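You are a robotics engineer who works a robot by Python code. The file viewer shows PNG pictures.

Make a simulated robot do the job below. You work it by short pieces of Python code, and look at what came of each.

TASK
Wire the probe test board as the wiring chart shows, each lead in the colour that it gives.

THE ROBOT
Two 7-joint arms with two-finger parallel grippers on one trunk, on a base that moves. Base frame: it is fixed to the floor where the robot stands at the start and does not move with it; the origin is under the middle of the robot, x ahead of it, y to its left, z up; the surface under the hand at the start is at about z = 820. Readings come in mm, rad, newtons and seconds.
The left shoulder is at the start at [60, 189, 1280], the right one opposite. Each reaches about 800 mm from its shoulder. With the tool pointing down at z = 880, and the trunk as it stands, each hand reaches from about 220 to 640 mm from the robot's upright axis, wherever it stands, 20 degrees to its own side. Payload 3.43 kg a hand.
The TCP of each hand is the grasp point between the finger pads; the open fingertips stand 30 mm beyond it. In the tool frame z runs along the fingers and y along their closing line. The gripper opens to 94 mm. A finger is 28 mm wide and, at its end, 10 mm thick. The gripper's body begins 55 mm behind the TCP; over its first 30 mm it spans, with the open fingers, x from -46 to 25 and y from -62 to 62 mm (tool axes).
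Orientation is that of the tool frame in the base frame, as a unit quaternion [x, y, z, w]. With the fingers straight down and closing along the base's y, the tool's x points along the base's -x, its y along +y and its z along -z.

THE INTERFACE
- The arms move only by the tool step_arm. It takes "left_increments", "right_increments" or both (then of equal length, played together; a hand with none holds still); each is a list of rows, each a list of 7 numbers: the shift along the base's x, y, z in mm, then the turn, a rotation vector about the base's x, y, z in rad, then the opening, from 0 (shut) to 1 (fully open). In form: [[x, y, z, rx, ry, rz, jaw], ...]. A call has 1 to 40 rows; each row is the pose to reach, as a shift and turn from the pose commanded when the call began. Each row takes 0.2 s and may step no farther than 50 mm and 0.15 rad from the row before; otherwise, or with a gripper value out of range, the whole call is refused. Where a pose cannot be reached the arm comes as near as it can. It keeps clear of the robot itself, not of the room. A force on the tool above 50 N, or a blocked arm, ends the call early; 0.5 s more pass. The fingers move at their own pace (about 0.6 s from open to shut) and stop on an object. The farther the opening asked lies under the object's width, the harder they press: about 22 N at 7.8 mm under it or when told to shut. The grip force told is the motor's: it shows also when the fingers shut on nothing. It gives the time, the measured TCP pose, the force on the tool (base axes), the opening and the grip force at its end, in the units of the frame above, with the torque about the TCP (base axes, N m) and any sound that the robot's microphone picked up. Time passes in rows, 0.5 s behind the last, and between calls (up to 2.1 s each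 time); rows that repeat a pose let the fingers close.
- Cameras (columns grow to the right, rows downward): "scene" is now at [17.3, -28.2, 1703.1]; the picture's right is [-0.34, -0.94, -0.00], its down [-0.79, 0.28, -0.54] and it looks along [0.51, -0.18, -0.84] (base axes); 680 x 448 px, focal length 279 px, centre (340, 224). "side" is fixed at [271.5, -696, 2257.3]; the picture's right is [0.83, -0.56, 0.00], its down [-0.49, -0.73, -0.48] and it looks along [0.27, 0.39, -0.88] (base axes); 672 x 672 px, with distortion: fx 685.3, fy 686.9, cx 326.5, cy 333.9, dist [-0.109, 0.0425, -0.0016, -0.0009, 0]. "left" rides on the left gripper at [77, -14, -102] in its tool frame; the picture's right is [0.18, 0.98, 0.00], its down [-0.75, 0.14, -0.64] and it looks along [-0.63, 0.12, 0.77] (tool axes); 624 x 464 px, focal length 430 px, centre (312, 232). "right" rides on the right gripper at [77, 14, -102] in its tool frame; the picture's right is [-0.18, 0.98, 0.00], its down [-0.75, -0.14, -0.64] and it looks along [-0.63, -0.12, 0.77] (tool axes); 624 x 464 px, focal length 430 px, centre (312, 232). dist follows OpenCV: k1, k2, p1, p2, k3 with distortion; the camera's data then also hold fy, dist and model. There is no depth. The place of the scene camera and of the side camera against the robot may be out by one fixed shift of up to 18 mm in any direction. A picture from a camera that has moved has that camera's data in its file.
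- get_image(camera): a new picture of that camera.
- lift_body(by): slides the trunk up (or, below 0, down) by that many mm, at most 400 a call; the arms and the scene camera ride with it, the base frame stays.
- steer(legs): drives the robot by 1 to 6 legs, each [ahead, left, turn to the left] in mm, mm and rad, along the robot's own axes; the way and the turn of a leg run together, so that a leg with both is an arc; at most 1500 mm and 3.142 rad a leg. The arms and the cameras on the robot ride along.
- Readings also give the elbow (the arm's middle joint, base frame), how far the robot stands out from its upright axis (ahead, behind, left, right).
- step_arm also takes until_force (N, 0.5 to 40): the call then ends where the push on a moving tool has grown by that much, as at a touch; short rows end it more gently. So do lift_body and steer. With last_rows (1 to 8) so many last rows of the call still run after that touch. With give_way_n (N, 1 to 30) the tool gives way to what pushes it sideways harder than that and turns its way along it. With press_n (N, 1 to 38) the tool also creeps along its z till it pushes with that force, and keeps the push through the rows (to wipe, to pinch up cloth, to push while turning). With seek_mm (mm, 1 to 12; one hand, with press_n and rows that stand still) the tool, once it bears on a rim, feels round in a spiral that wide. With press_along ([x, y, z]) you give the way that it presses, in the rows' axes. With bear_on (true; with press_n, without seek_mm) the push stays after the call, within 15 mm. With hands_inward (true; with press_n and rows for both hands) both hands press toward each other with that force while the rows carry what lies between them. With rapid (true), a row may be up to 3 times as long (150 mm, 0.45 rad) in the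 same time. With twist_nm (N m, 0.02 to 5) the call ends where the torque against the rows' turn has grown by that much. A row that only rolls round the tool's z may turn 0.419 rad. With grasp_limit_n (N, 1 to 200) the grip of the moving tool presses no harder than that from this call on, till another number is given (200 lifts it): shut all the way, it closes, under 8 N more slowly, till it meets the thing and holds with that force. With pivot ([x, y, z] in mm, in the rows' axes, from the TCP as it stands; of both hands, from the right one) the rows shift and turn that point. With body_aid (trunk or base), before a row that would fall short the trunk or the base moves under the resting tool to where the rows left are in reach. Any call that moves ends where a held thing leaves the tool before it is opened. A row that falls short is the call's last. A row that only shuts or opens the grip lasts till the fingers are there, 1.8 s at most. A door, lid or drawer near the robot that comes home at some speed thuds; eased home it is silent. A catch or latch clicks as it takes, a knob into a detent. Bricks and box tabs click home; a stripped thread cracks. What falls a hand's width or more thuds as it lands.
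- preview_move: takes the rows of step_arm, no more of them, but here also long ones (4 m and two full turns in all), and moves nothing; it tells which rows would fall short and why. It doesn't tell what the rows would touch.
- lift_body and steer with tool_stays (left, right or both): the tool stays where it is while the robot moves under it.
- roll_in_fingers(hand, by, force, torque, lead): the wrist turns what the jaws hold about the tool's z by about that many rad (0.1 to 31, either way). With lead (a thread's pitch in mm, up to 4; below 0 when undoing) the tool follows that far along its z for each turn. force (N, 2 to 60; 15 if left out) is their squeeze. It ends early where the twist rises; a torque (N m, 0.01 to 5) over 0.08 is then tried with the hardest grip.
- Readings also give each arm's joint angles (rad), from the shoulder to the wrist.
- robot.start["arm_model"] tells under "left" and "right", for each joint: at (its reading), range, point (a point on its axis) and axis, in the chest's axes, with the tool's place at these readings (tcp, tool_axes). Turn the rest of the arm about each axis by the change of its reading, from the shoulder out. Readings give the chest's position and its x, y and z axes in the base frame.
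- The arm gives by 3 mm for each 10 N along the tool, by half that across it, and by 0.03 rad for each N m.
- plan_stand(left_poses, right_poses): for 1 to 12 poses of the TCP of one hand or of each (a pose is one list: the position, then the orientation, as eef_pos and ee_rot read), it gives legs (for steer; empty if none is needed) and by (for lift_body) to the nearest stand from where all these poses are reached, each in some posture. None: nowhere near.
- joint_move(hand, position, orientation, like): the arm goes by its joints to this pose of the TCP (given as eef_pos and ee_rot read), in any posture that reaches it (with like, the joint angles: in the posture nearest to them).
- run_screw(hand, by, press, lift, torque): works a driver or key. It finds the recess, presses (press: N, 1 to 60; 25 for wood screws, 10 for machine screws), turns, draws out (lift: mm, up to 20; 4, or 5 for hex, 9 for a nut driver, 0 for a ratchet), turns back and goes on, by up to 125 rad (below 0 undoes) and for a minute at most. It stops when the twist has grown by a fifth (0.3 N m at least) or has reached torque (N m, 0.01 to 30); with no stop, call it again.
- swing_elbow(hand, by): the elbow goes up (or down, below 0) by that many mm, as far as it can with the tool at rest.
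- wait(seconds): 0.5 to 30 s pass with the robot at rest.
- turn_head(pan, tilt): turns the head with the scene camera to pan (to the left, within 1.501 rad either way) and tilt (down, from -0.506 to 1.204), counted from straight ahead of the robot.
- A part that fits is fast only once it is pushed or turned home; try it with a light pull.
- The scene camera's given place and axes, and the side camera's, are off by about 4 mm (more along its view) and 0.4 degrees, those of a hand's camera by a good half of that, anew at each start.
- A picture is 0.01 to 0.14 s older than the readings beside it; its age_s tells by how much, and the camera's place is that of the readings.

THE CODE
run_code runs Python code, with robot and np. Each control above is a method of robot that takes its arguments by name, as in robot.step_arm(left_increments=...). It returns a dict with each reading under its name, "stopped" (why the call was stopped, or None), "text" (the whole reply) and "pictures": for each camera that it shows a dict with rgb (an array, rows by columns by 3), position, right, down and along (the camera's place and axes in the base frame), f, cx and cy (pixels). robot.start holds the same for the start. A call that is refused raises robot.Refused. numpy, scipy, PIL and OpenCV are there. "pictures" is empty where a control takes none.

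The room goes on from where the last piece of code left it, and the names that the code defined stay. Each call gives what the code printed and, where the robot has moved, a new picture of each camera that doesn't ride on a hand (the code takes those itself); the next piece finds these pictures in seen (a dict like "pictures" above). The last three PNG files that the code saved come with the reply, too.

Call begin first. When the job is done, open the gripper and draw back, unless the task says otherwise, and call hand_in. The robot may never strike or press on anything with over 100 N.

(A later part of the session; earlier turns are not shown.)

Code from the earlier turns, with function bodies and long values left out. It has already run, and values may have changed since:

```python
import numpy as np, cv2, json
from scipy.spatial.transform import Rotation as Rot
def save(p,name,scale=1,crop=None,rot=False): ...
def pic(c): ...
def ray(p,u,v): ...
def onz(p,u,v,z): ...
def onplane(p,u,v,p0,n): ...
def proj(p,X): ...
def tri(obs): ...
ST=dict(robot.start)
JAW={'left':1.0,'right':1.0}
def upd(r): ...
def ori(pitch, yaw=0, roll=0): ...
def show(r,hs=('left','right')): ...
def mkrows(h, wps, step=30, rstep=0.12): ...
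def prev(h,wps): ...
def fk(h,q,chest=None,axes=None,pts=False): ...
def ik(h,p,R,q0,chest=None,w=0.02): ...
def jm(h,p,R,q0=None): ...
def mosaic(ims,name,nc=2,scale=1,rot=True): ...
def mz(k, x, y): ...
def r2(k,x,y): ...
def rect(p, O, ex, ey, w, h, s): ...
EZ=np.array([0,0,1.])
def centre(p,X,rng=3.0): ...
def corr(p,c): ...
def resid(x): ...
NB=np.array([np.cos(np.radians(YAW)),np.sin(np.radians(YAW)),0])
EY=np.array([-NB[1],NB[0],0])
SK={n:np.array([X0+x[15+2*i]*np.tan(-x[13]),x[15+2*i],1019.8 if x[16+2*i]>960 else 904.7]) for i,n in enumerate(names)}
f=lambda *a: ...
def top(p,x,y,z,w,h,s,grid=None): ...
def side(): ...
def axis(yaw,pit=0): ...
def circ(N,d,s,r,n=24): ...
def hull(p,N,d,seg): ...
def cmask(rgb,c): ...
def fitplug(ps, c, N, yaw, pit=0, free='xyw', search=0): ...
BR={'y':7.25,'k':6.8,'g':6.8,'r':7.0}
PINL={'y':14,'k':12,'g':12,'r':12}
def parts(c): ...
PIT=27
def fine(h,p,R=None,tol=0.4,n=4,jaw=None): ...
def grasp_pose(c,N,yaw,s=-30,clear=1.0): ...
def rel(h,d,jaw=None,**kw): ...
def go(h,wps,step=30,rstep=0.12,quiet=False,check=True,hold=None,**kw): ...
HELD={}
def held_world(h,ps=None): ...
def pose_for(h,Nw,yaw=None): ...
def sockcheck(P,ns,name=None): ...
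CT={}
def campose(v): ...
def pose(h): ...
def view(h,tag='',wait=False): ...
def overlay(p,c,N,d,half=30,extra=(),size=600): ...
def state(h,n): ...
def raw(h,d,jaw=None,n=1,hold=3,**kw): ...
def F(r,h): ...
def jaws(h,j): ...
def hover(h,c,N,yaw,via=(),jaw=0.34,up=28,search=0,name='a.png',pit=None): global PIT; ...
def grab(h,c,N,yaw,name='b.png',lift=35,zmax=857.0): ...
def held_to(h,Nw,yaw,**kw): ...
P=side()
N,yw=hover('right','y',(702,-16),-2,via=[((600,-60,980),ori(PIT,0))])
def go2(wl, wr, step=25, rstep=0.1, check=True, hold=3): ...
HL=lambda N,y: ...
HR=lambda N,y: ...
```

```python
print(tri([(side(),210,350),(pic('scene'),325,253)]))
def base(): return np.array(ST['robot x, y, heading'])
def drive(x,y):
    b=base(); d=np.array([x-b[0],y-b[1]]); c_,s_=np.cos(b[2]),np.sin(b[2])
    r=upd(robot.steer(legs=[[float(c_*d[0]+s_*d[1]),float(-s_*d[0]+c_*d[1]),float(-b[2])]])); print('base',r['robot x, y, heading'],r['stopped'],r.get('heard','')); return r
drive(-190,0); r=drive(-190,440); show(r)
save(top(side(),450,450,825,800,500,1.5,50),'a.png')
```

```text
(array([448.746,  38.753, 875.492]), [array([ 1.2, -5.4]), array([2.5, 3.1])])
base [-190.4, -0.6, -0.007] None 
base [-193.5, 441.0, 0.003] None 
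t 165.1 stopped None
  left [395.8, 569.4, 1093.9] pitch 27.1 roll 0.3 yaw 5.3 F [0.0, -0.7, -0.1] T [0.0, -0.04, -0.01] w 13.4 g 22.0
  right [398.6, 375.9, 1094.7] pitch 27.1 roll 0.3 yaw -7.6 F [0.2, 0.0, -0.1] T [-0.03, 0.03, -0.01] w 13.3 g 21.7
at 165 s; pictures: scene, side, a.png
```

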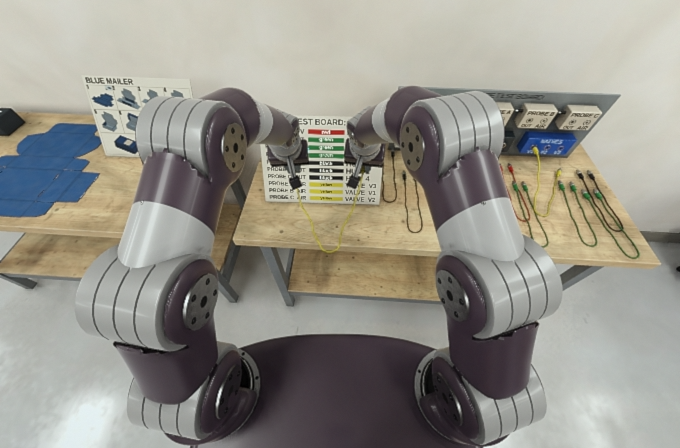

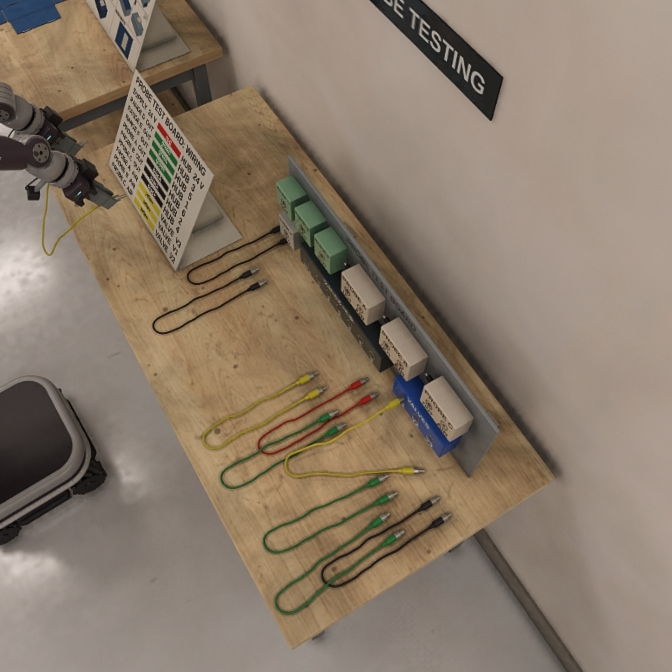

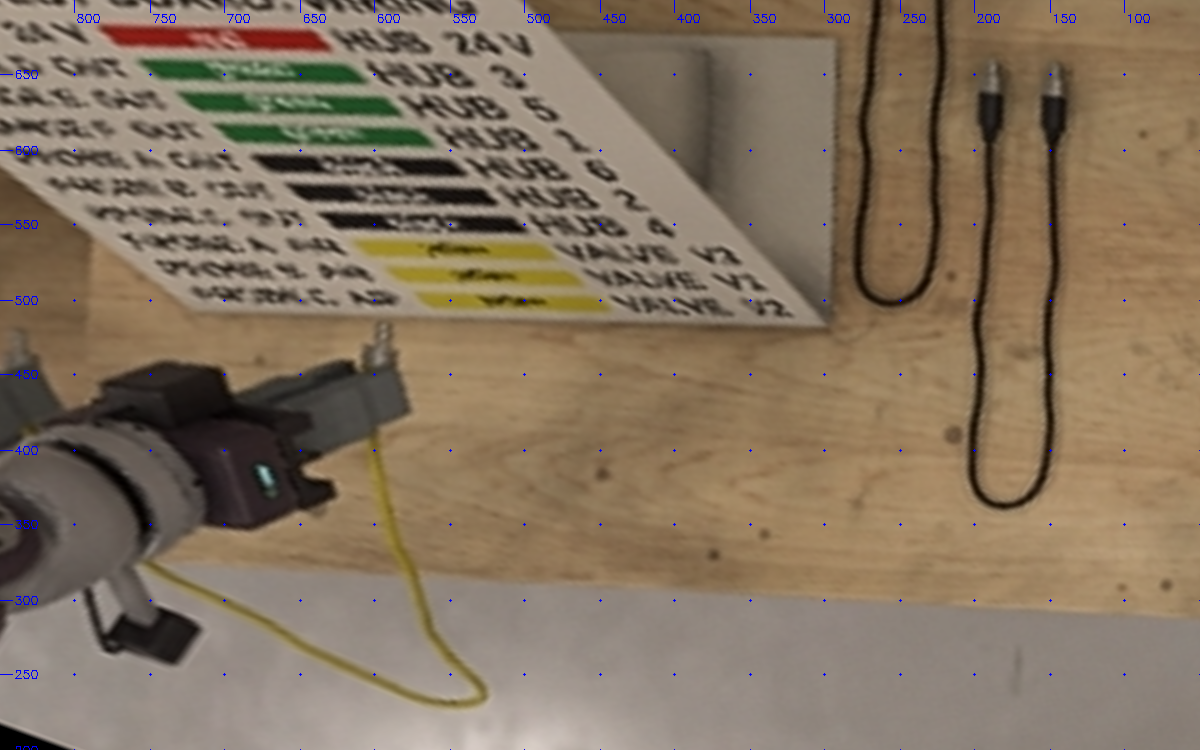

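```python
go2([HL((445,630,900),18),HL((457,635,837),20)],[HR((440,395,900),-18),HR((453,395,837),-20)],step=20)
def setdown(h,open_=True):
    r=raw(h,[0,0,-14],n=9,hold=0,until_force=2.5); upd(robot.wait(seconds=0.5))
    Nw,d=held_world(h); print(h,'down at',Nw.round(1),'touch' if r['stopped'] else 'NO TOUCH')
    raw(h,[0,0,0.5],hold=1)
    if open_: jaws(h,0.32)
    return Nw
setdown('left',False); setdown('right'); upd(robot.wait(seconds=1.5))
P=view('right'); save(P,'a.png',1.5,rot=True); save(pic('scene'),'b.png',2)
```

```text
t 168.3 stopped None
  left [424.7, 624.0, 860.3] pitch 27.3 roll 0.2 yaw 19.7 F [0.7, 1.1, 0.3] T [-0.02, 0.04, 0.0] w 13.4 g 22.4
  right [421.7, 405.6, 862.3] pitch 26.8 roll -0.1 yaw -20.0 F [0.1, -0.1, 0.2] T [0.02, -0.02, 0.0] w 13.3 g 21.6
   [-0.086, 0.958, 0.778, 0.757, -0.754, 0.281, 1.115] [-0.374, 1.162, 0.426, 0.864, -0.782, 0.445, 1.401] 
left down at [456.7 635.6 831.1] touch
right down at [450.5 397.7 830.5] touch
at 177 s; pictures: scene, side, a.png, b.png
```

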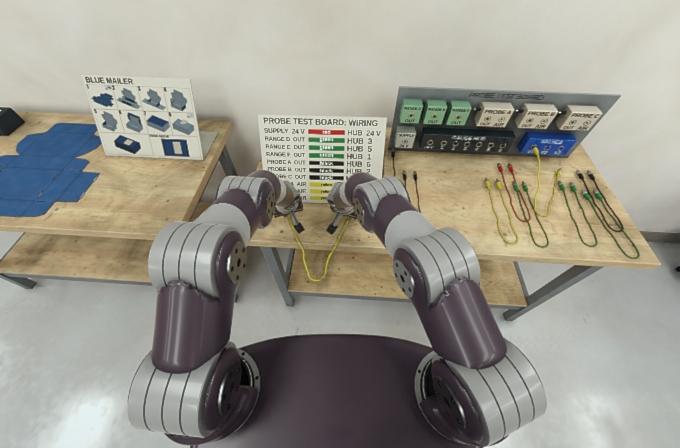

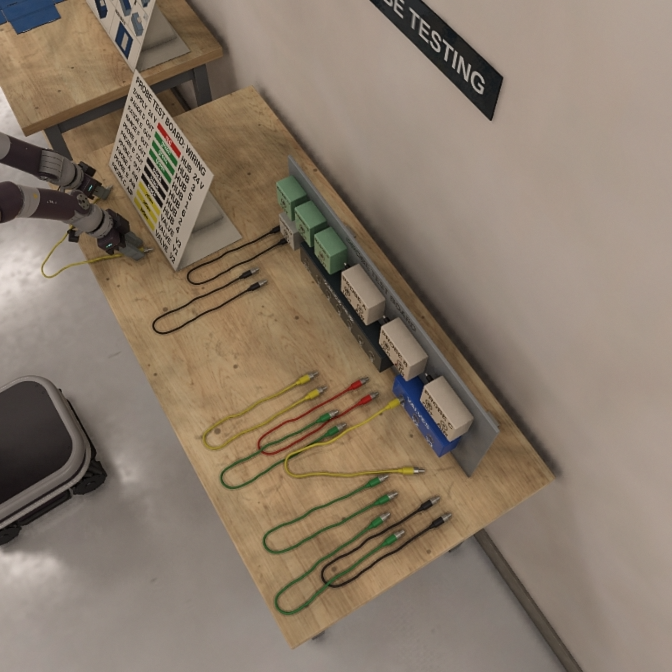

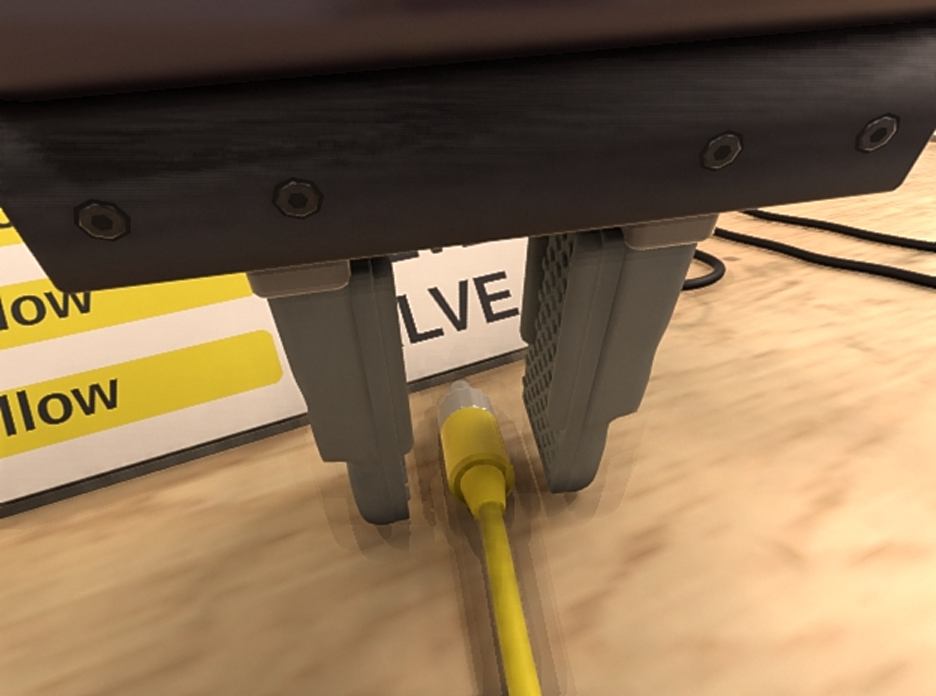

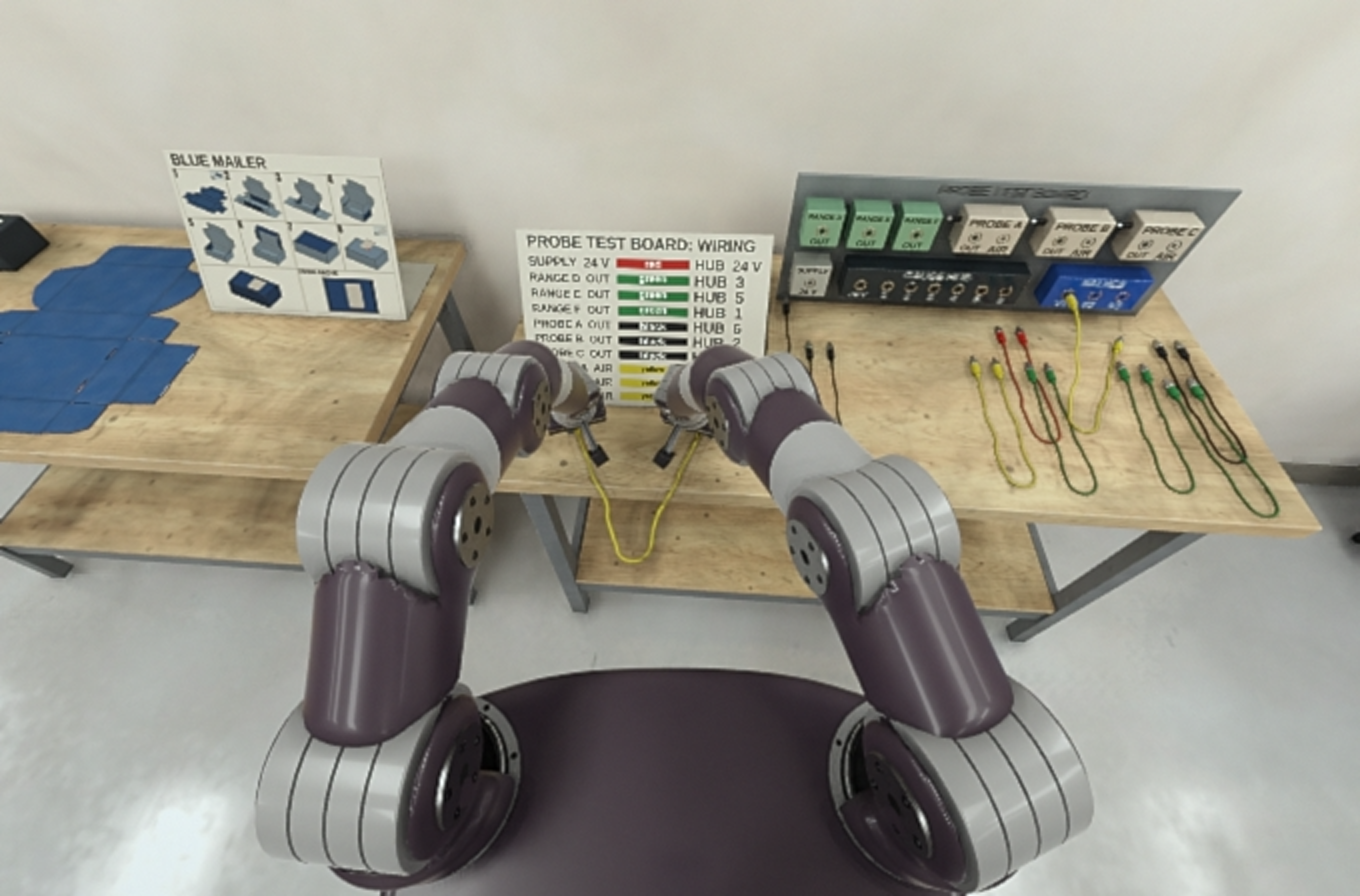

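```python
jaws('left',0.32); upd(robot.wait(seconds=1))
go2([(pose('left')[0]+[-5,0,30],pose('left')[1])],[(pose('right')[0]+[-5,0,30],pose('right')[1])])
for i in range(2):
    a=fitplug(view('left'),'y',(456,635,829.4),20,search=6); b=fitplug(view('right'),'y',(451,397,829.4),-20,search=6); print(a,b)
    if i==0: upd(robot.wait(seconds=20))
mosaic([view('left'),view('right')],'a.png')
```

```text
t 179.9 stopped None
  left [419.0, 623.0, 886.3] pitch 27.3 roll 0.2 yaw 19.8 F [0.8, -0.2, 0.0] T [-0.03, -0.02, 0.0] w 30.5 g 0.0
  right [417.1, 405.7, 885.7] pitch 26.7 roll -0.2 yaw -20.0 F [0.6, 0.1, 0.1] T [0.0, -0.03, 0.01] w 30.7 g 0.0
   [-0.089, 0.859, 0.801, 0.827, -0.737, 0.288, 1.1] [-0.379, 1.07, 0.457, 0.927, -0.78, 0.449, 1.403] 
(array([452.938, 635.868, 829.4  ]), np.float64(21.53458083291539), 0, np.float64(241.58357543483623)) (array([451.202, 396.214, 829.4  ]), np.float64(-22.679439550408674), 0, np.float64(239.60064042623586))
(array([452.962, 635.791, 829.4  ]), np.float64(21.44190156990323), 0, np.float64(242.01573169386677)) (array([451.273, 396.122, 829.4  ]), np.float64(-22.877309864723518), 0, np.float64(238.99547228282353))
at 200 s; pictures: scene, side, a.png
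```

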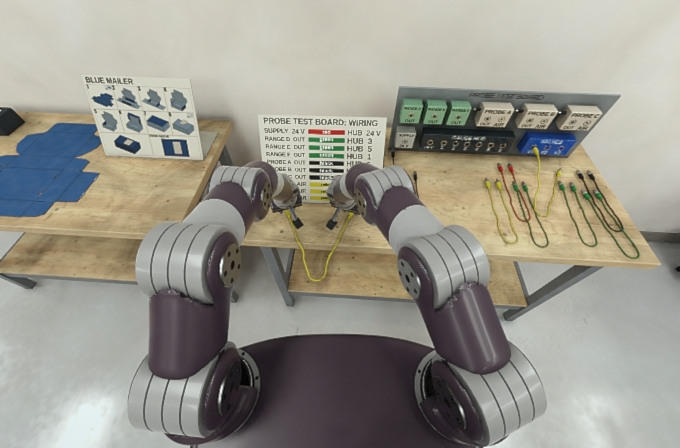

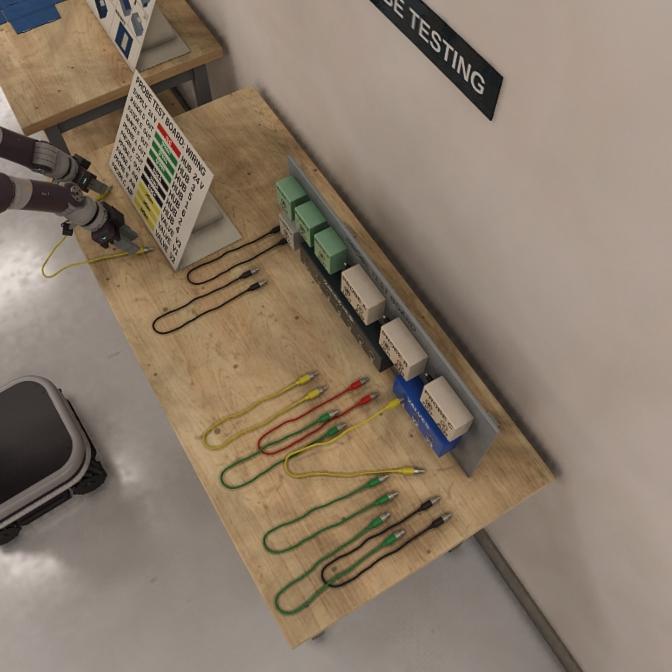

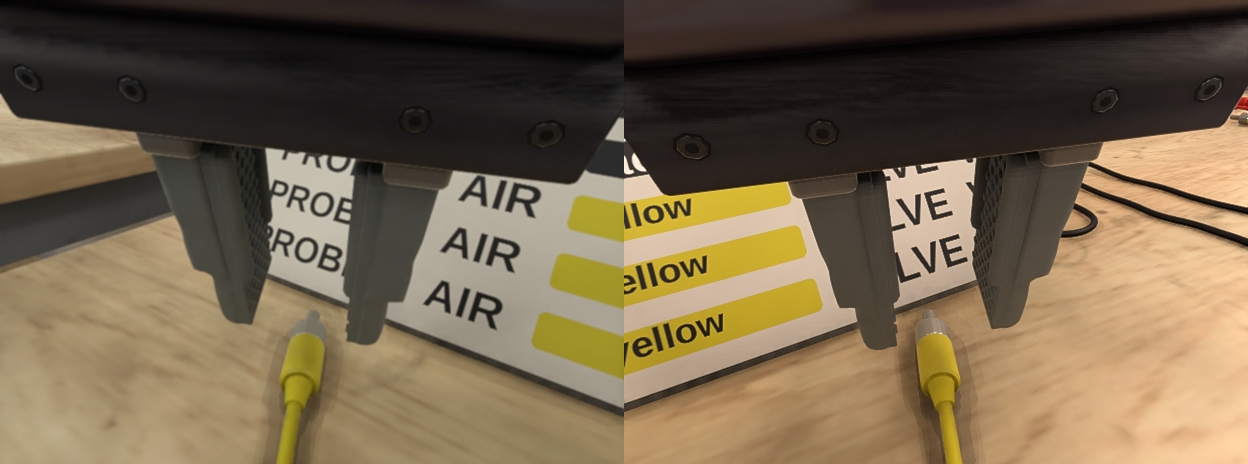

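```python
def rest(): 
    b=base(); go2([(np.array([b[0]+590,b[1]+110,1120]),ori(PIT,0))],[(np.array([b[0]+590,b[1]-130,1120]),ori(PIT,0))],step=30)
rest()
drive(-190,40); drive(-10,40)
print(sockcheck(view('left'),['D','E','S','H24']),sockcheck(view('right'),['Ao','Aa','H3','H4']))
go('left',[((480,200,1200),ori(15,0))],quiet=True)
N,yw=hover('right','k',(645,146),-3,via=[((590,100,980),ori(PIT,0))])
```

```text
t 202.8 stopped None
  left [395.8, 549.1, 1121.9] pitch 27.2 roll -0.1 yaw -0.0 F [-0.7, 0.4, -0.9] T [0.0, 0.02, 0.0] w 30.5 g 0.0
  right [396.8, 309.0, 1116.9] pitch 27.1 roll 0.1 yaw 0.2 F [-0.5, -0.5, -0.3] T [-0.02, -0.02, 0.01] w 30.7 g 0.0
   [-0.188, 0.384, 0.48, 1.316, -0.171, 0.499, 0.314] [-0.124, 0.482, 0.251, 1.513, -0.136, 0.426, 0.237] 
base [-193.3, 36.0, 0.001] None 
base [-8.3, 38.5, -0.0] None 
{'D': (np.float64(0.3), np.float64(1.1), 0.5), 'E': (np.float64(-3.4), np.float64(3.4), 0.76), 'S': (np.float64(0.6), np.float64(1.1), 0.04), 'H24': (np.float64(0.2), np.float64(1.1), 0.15)} {'Ao': (np.float64(-2.0), np.float64(0.0), 0.69), 'Aa': (np.float64(-1.9), np.float64(0.2), 0.46), 'H3': (np.float64(-1.6), np.float64(0.3), 0.11), 'H4': (np.float64(-1.9), np.float64(0.3), 0.11)}
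right plug [641.6 144.  829.1] yaw -3.1 score 238 [-0.59, 1.405, 0.152, 0.66, -0.506, 0.592, 1.011]
at 214 s; pictures: scene, side, a.png
```

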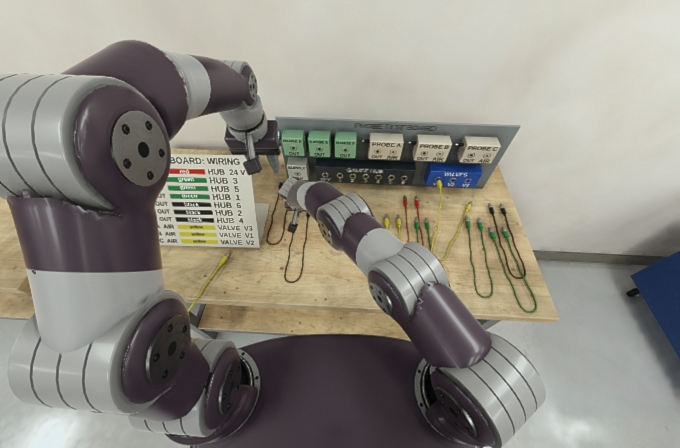

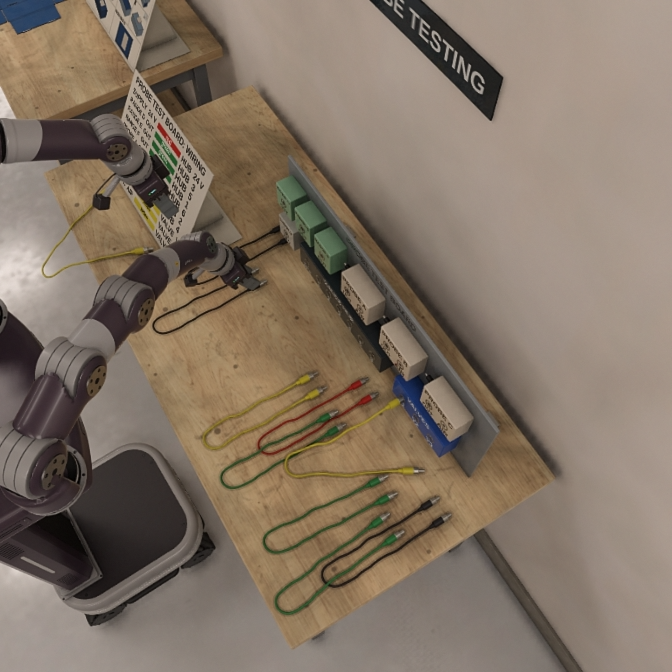

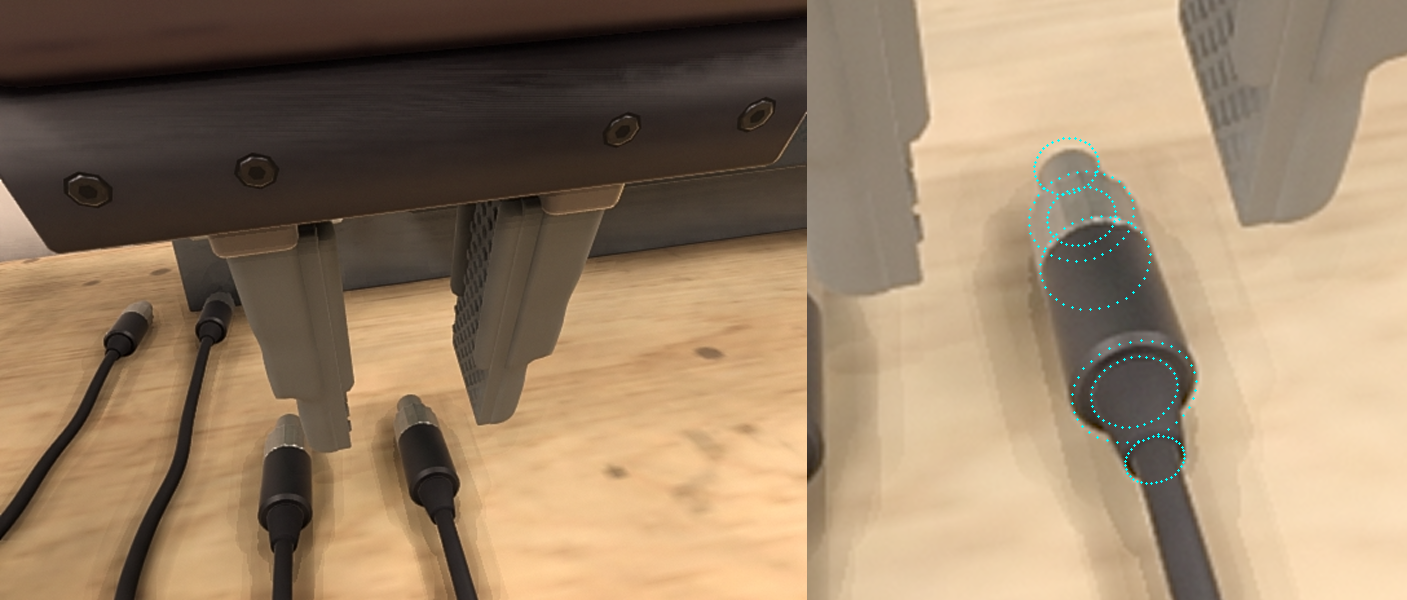

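```python
PINL.update(k=10,g=10,r=10)
DONE={'V1':'y'}
def fingermask(P,X):
    # True when the line of sight to X is free of the shut fingers / body
    p,R=P['pose']; a=R.inv().apply(P['position']-p); b=R.inv().apply(X-p)
    for s in np.linspace(0.05,1,60):
        q=a+(b-a)*s
        if abs(q[0])<15 and -56<q[2]<30 and abs(q[1])<(18 if q[2]>12 else 25): return False
        if -46<q[0]<26 and q[2]<-54 and abs(q[1])<48: return False
    return True
def offs(P,n):
    out={}
    for m,X in SK.items():
        if m in DONE or np.linalg.norm(X-SK[n])>175: continue
        ring=circ(X,NB,0,12,8); uv=proj(P,ring)
        if (uv<3).any() or (uv[:,0]>620).any() or (uv[:,1]>460).any(): continue
        if sum(fingermask(P,q) for q in ring)<6: continue
        Y,cst=centre(P,X,4); e=Y-X
        if cst<0.33: out[m]=np.array([e@EY,e[2],cst])
    return out
def aim(h,n,via=(),name='a.png',gap=7,off=None):
    c=HELD[h]['c']; p,R=pose_for(h,SK[n]-NB*(PINL[c]+gap))
    go(h,list(via)+[(p-NB*25,R)],quiet=True,step=25); go(h,[(p,R)],step=10,quiet=True)
    for i in range(4):
        P=view(h); o=offs(P,n)
        if o: 
            w=np.array([1/(20+np.linalg.norm(SK[m]-SK[n]))**2 for m in o]); e=(np.array(list(o.values()))*w[:,None]).sum(0)/w.sum()
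        else: e=np.zeros(3) if off is None else off
        Nw,d=held_world(h,P['pose']); err=SK[n]+EY*e[0]+EZ*e[1]-Nw; ey,ez=err@EY,err[2]
        print(' aim',n,{m:v.round(1).tolist() for m,v in o.items()},'err %.1f %.1f depth %.1f'%(ey,ez,-err@NB))
        if np.hypot(ey,ez)<0.7 or i==3: break
        raw(h,(EY*ey+EZ*ez)*0.9)
    save(np.hstack([cv2.resize(P['rgb'][::-1,::-1],(807,600),interpolation=cv2.INTER_CUBIC),overlay(P,c,Nw,d,extra=[circ(SK[n]+EY*e[0]+EZ*e[1],NB,0,11.5)])]),name)
def depth(h,n): return (held_world(h)[0]-SK[n])@NB
def push(h,n,name='b.png'):
    c=HELD[h]['c']; d0=depth(h,n)
    r=raw(h,NB*(-d0+1),n=int((-d0+1)/1.5)+1,hold=0,until_force=6); snap='snap' in str(r.get('heard','')); upd(robot.wait(seconds=0.5))
    d1=depth(h,n); print(' stage1',state(h,n),'stopped' if r['stopped'] else '',ST[h+'_ft_force'])
    if d1<-(PINL[c]-2.0):
        save(overlay(view(h),c,*held_world(h),extra=[circ(SK[n],NB,0,11.5)]),name); raise RuntimeError('not in the hole')
    L=-d1+7.5
    r=raw(h,NB*L,n=int(L)+1,hold=2,until_force=20); snap|='snap' in str(r.get('heard',''))
    r=upd(robot.wait(seconds=0.6)); snap|='snap' in str(r.get('heard','')); f=F(r,h); print(' stage2',state(h,n),f,'snap',snap)
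    save(overlay(view(h),c,*held_world(h),extra=[circ(SK[n],NB,0,11.5)]),name)
    if not snap: raise RuntimeError('no snap')
    return f
def finish(h,n,f,away=45):
    r=raw(h,NB*(f@NB)/2.15,n=4); f=F(r,h); d0=depth(h,n)
    r=raw(h,NB*((f@NB)-5)/2.4,n=2); f=F(r,h); print(' pull %.1f N'%(f@NB),'depth %.1f -> %.1f'%(d0,depth(h,n)))
    if f@NB<2.5: raise RuntimeError('pull too weak')
    raw(h,NB*(f@NB)/2.2,n=2); jaws(h,0.31); DONE[n]=HELD[h]['c']
    p,R=pose(h); go(h,[(p-R.apply([0,0,1])*away,None)],step=15,quiet=True)
grab('right','k',N,yw,name='c.png')
aim('right','H4',via=[HR((640,60,890),-10),HR((660,-60,905),-6)])
```

```text
touch z 854.5 stopped [0.7, 0.3, 1.5]
width 13.4 fw 30.6 down 24.8
 aim H4 {'H2': [-0.2, 0.5, 0.1], 'H3': [0.1, 0.5, 0.1], 'H6': [0.1, 0.1, 0.1]} err -1.5 2.6 depth -18.3
 aim H4 {'H2': [-1.1, 1.7, 0.1], 'H3': [-0.5, 1.7, 0.1], 'H6': [0.3, 1.5, 0.1]} err -0.2 0.9 depth -16.7
 aim H4 {'H2': [-0.1, 0.7, 0.1], 'H3': [0.3, 0.8, 0.1], 'H6': [0.8, 1.0, 0.1]} err -0.2 -0.3 depth -17.1
at 230 s; pictures: scene, side, c.png, a.png
```

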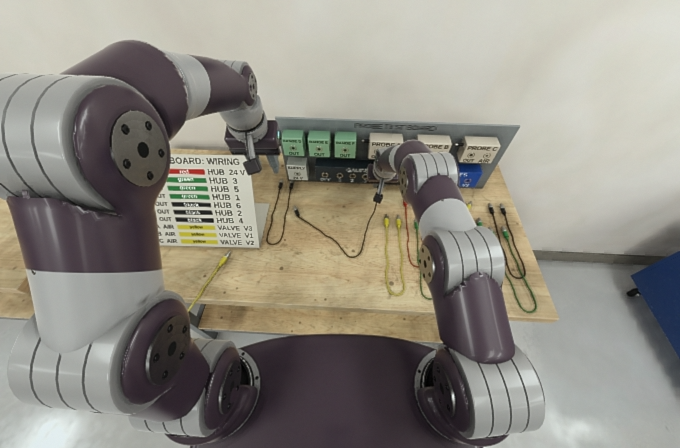

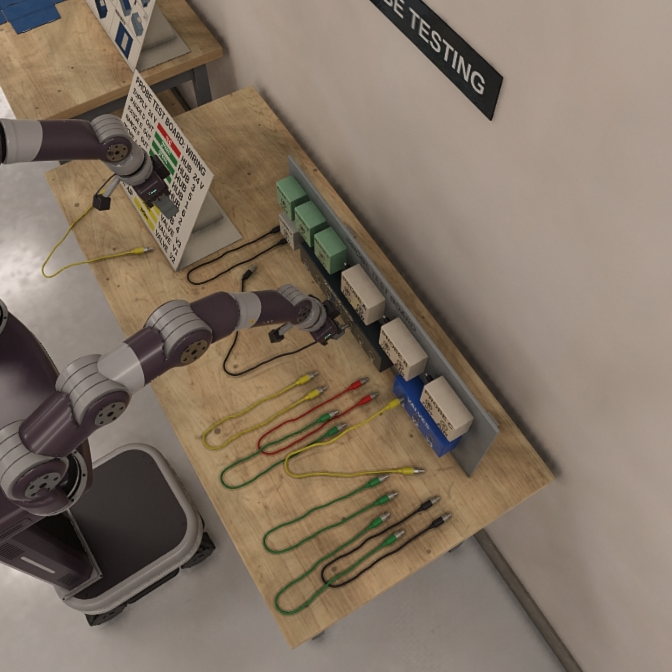

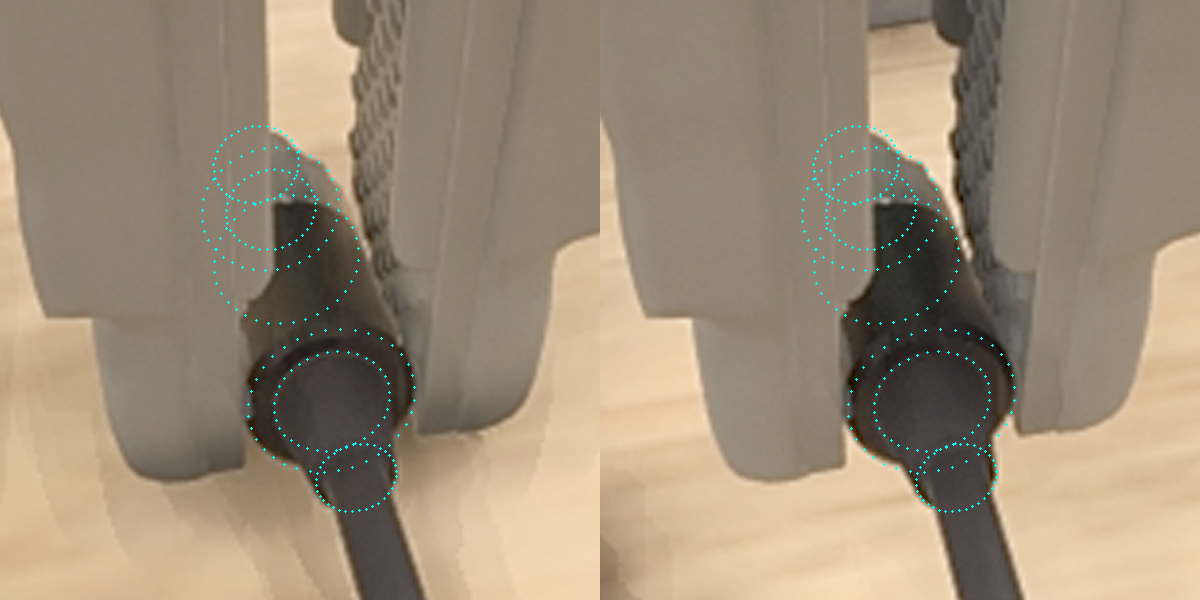

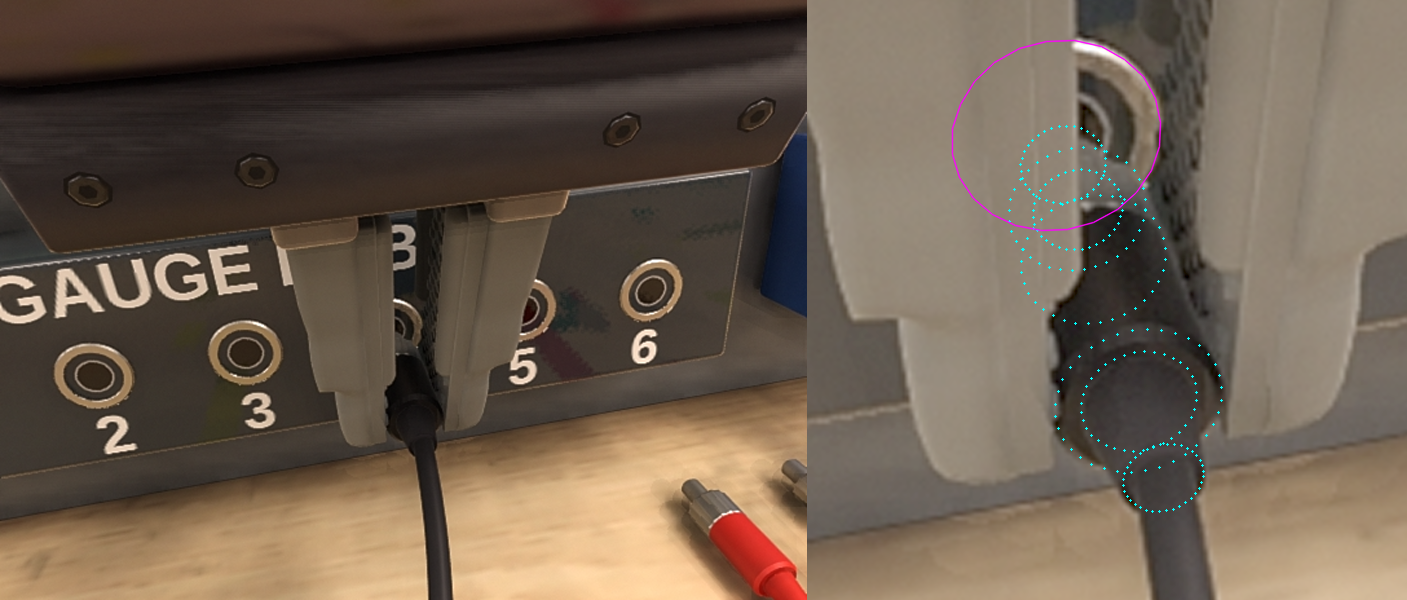

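```python
f=push('right','H4'); finish('right','H4',f)
go('right',[((590,-170,1100),ori(PIT,0))],quiet=True)
save(view('right'),'a.png',1.5,rot=True)
save(top(side(),550,80,827,700,560,1.7,50),'c.png')
```

```text
stage1 depth -6.3 y -1.0 z 1.1 stopped [-1.8, -0.1, 2.2]
   HEARD snap
 stage2 depth -0.7 y -0.3 z 1.9 [-18.38   1.98   5.22] snap True
 pull 6.1 N depth -0.3 -> -1.9
at 245 s; pictures: scene, side, b.png, a.png, c.png
```

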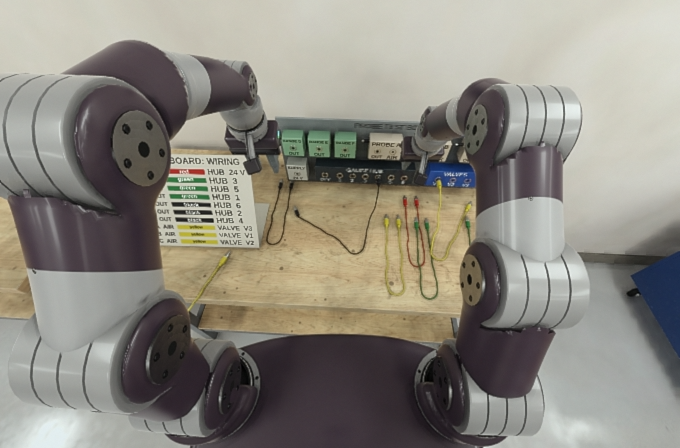

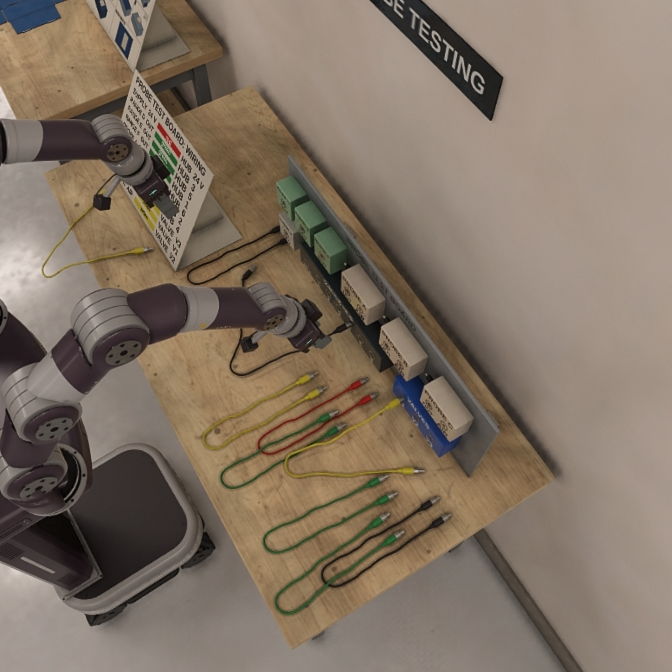

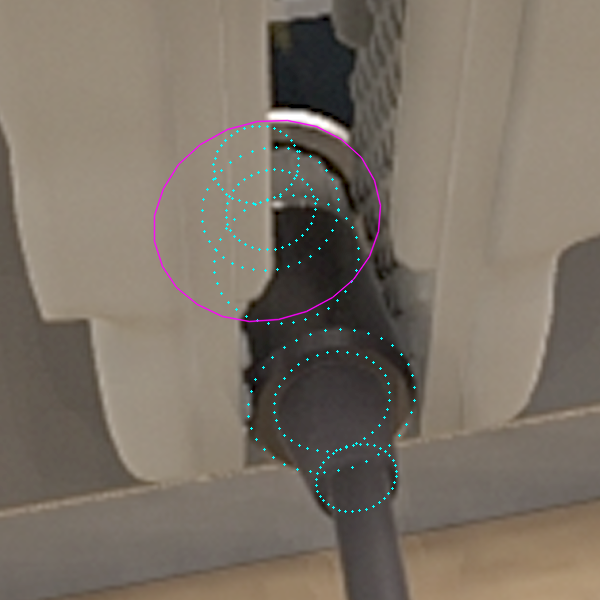

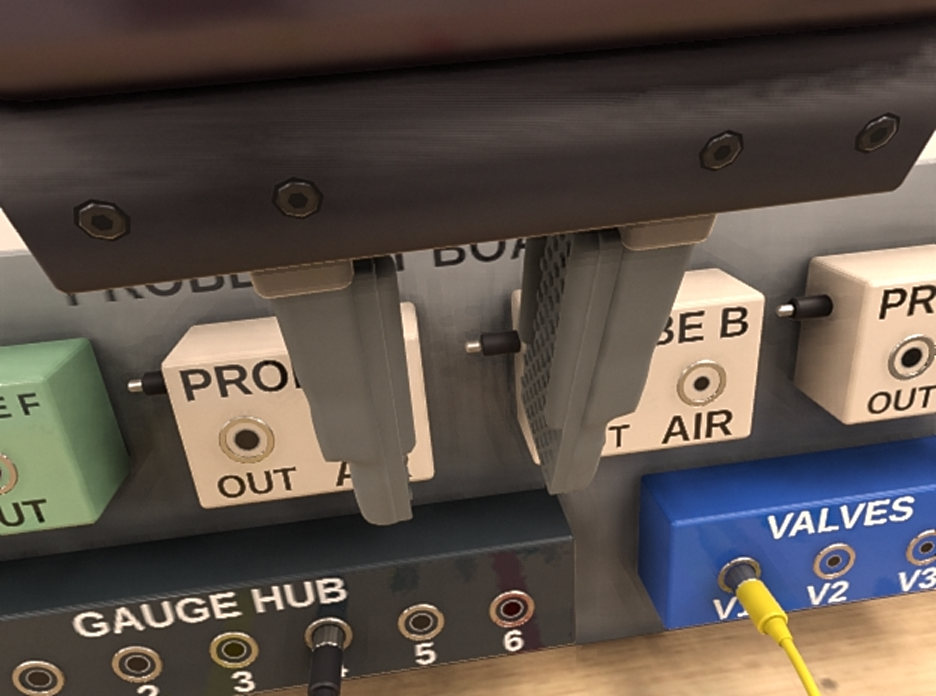

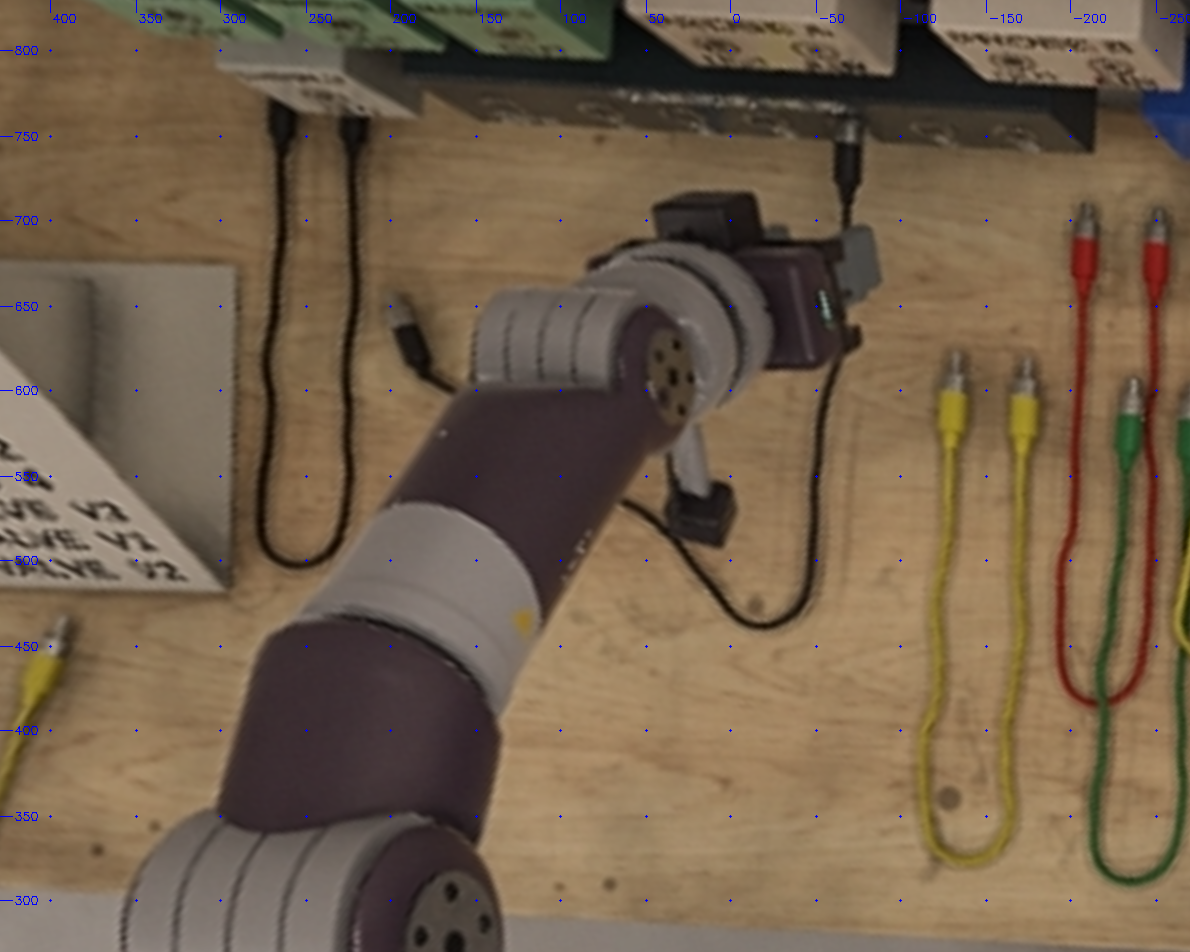

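```python
N,yw=hover('right','k',(644,192),22,via=[((580,60,1000),ori(PIT,15))],search=6)
```

```text
right plug [646.3 194.1 829.1] yaw 21.1 score 235 [-0.56, 1.429, 0.094, 0.696, -0.169, 0.461, 0.309]
at 249 s; pictures: scene, side, a.png
```

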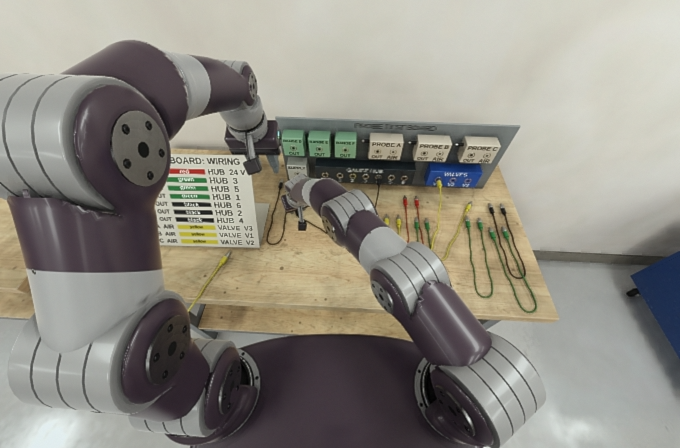

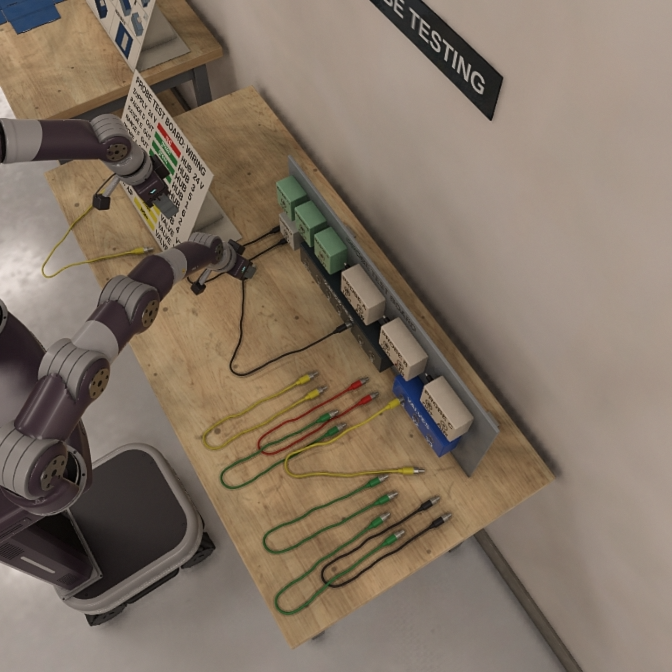

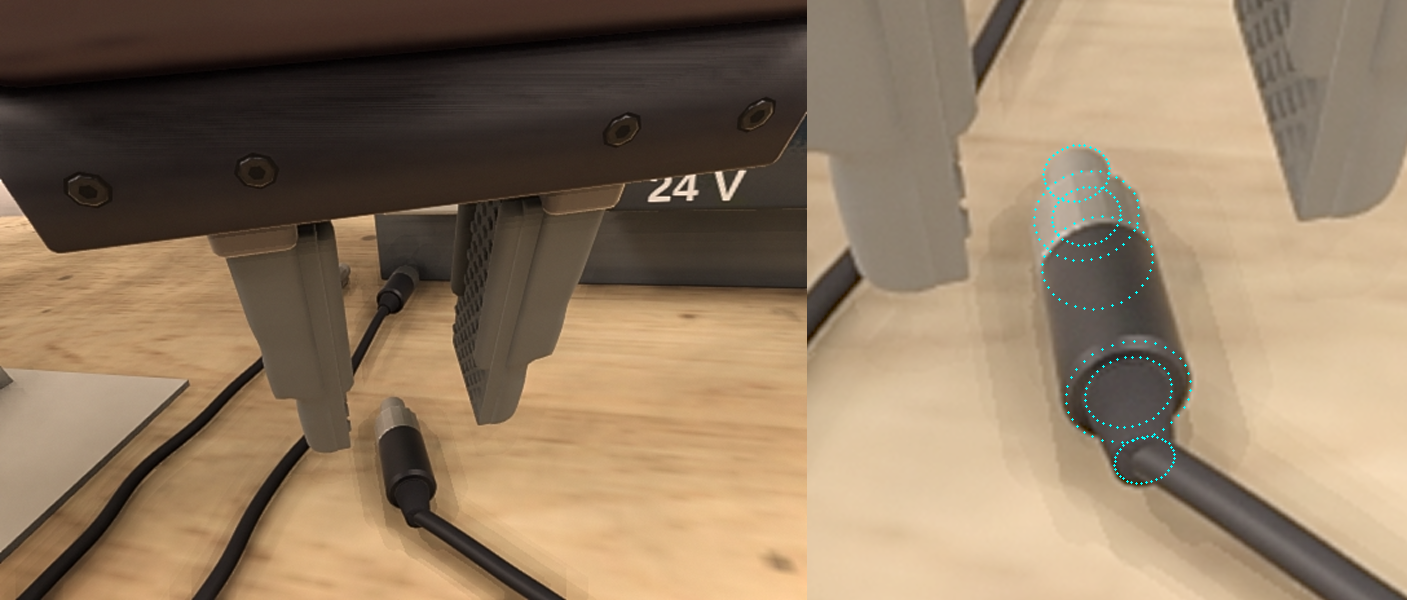

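```python
grab('right','k',N,yw)
go('right',[HR((590,200,880),40),HR((480,215,880),60),HR((375,200,860),70),HR((368,198,837),70)],step=20)
print(ST['right_joint angles'])
setdown('right'); upd(robot.wait(seconds=1))
raw('right',[0,0,35],n=3)
P=view('right'); r_=fitplug(P,'k',(368,198,829.1),70,search=6); print(r_); save(P,'a.png',1.5,rot=True)
```

```text
touch z 853.7 stopped [-0.5, -0.7, 1.4]
width 13.7 fw 32.3 down 24.6
t 262.9 stopped None
  right [356.3, 164.5, 862.5] pitch 27.3 roll -0.1 yaw 70.0 F [0.8, -0.3, -0.9] T [-0.02, 0.0, -0.02] w 13.7 g 22.0
[-0.695, 0.4, 1.531, 0.721, 1.29, 0.244, -1.765]
right down at [369.9 195.4 829.4] touch
(array([365.729, 193.32 , 829.1  ]), np.float64(83.76129410090412), 0, np.float64(233.8062133527095))
at 269 s; pictures: scene, side, b.png, a.png
```

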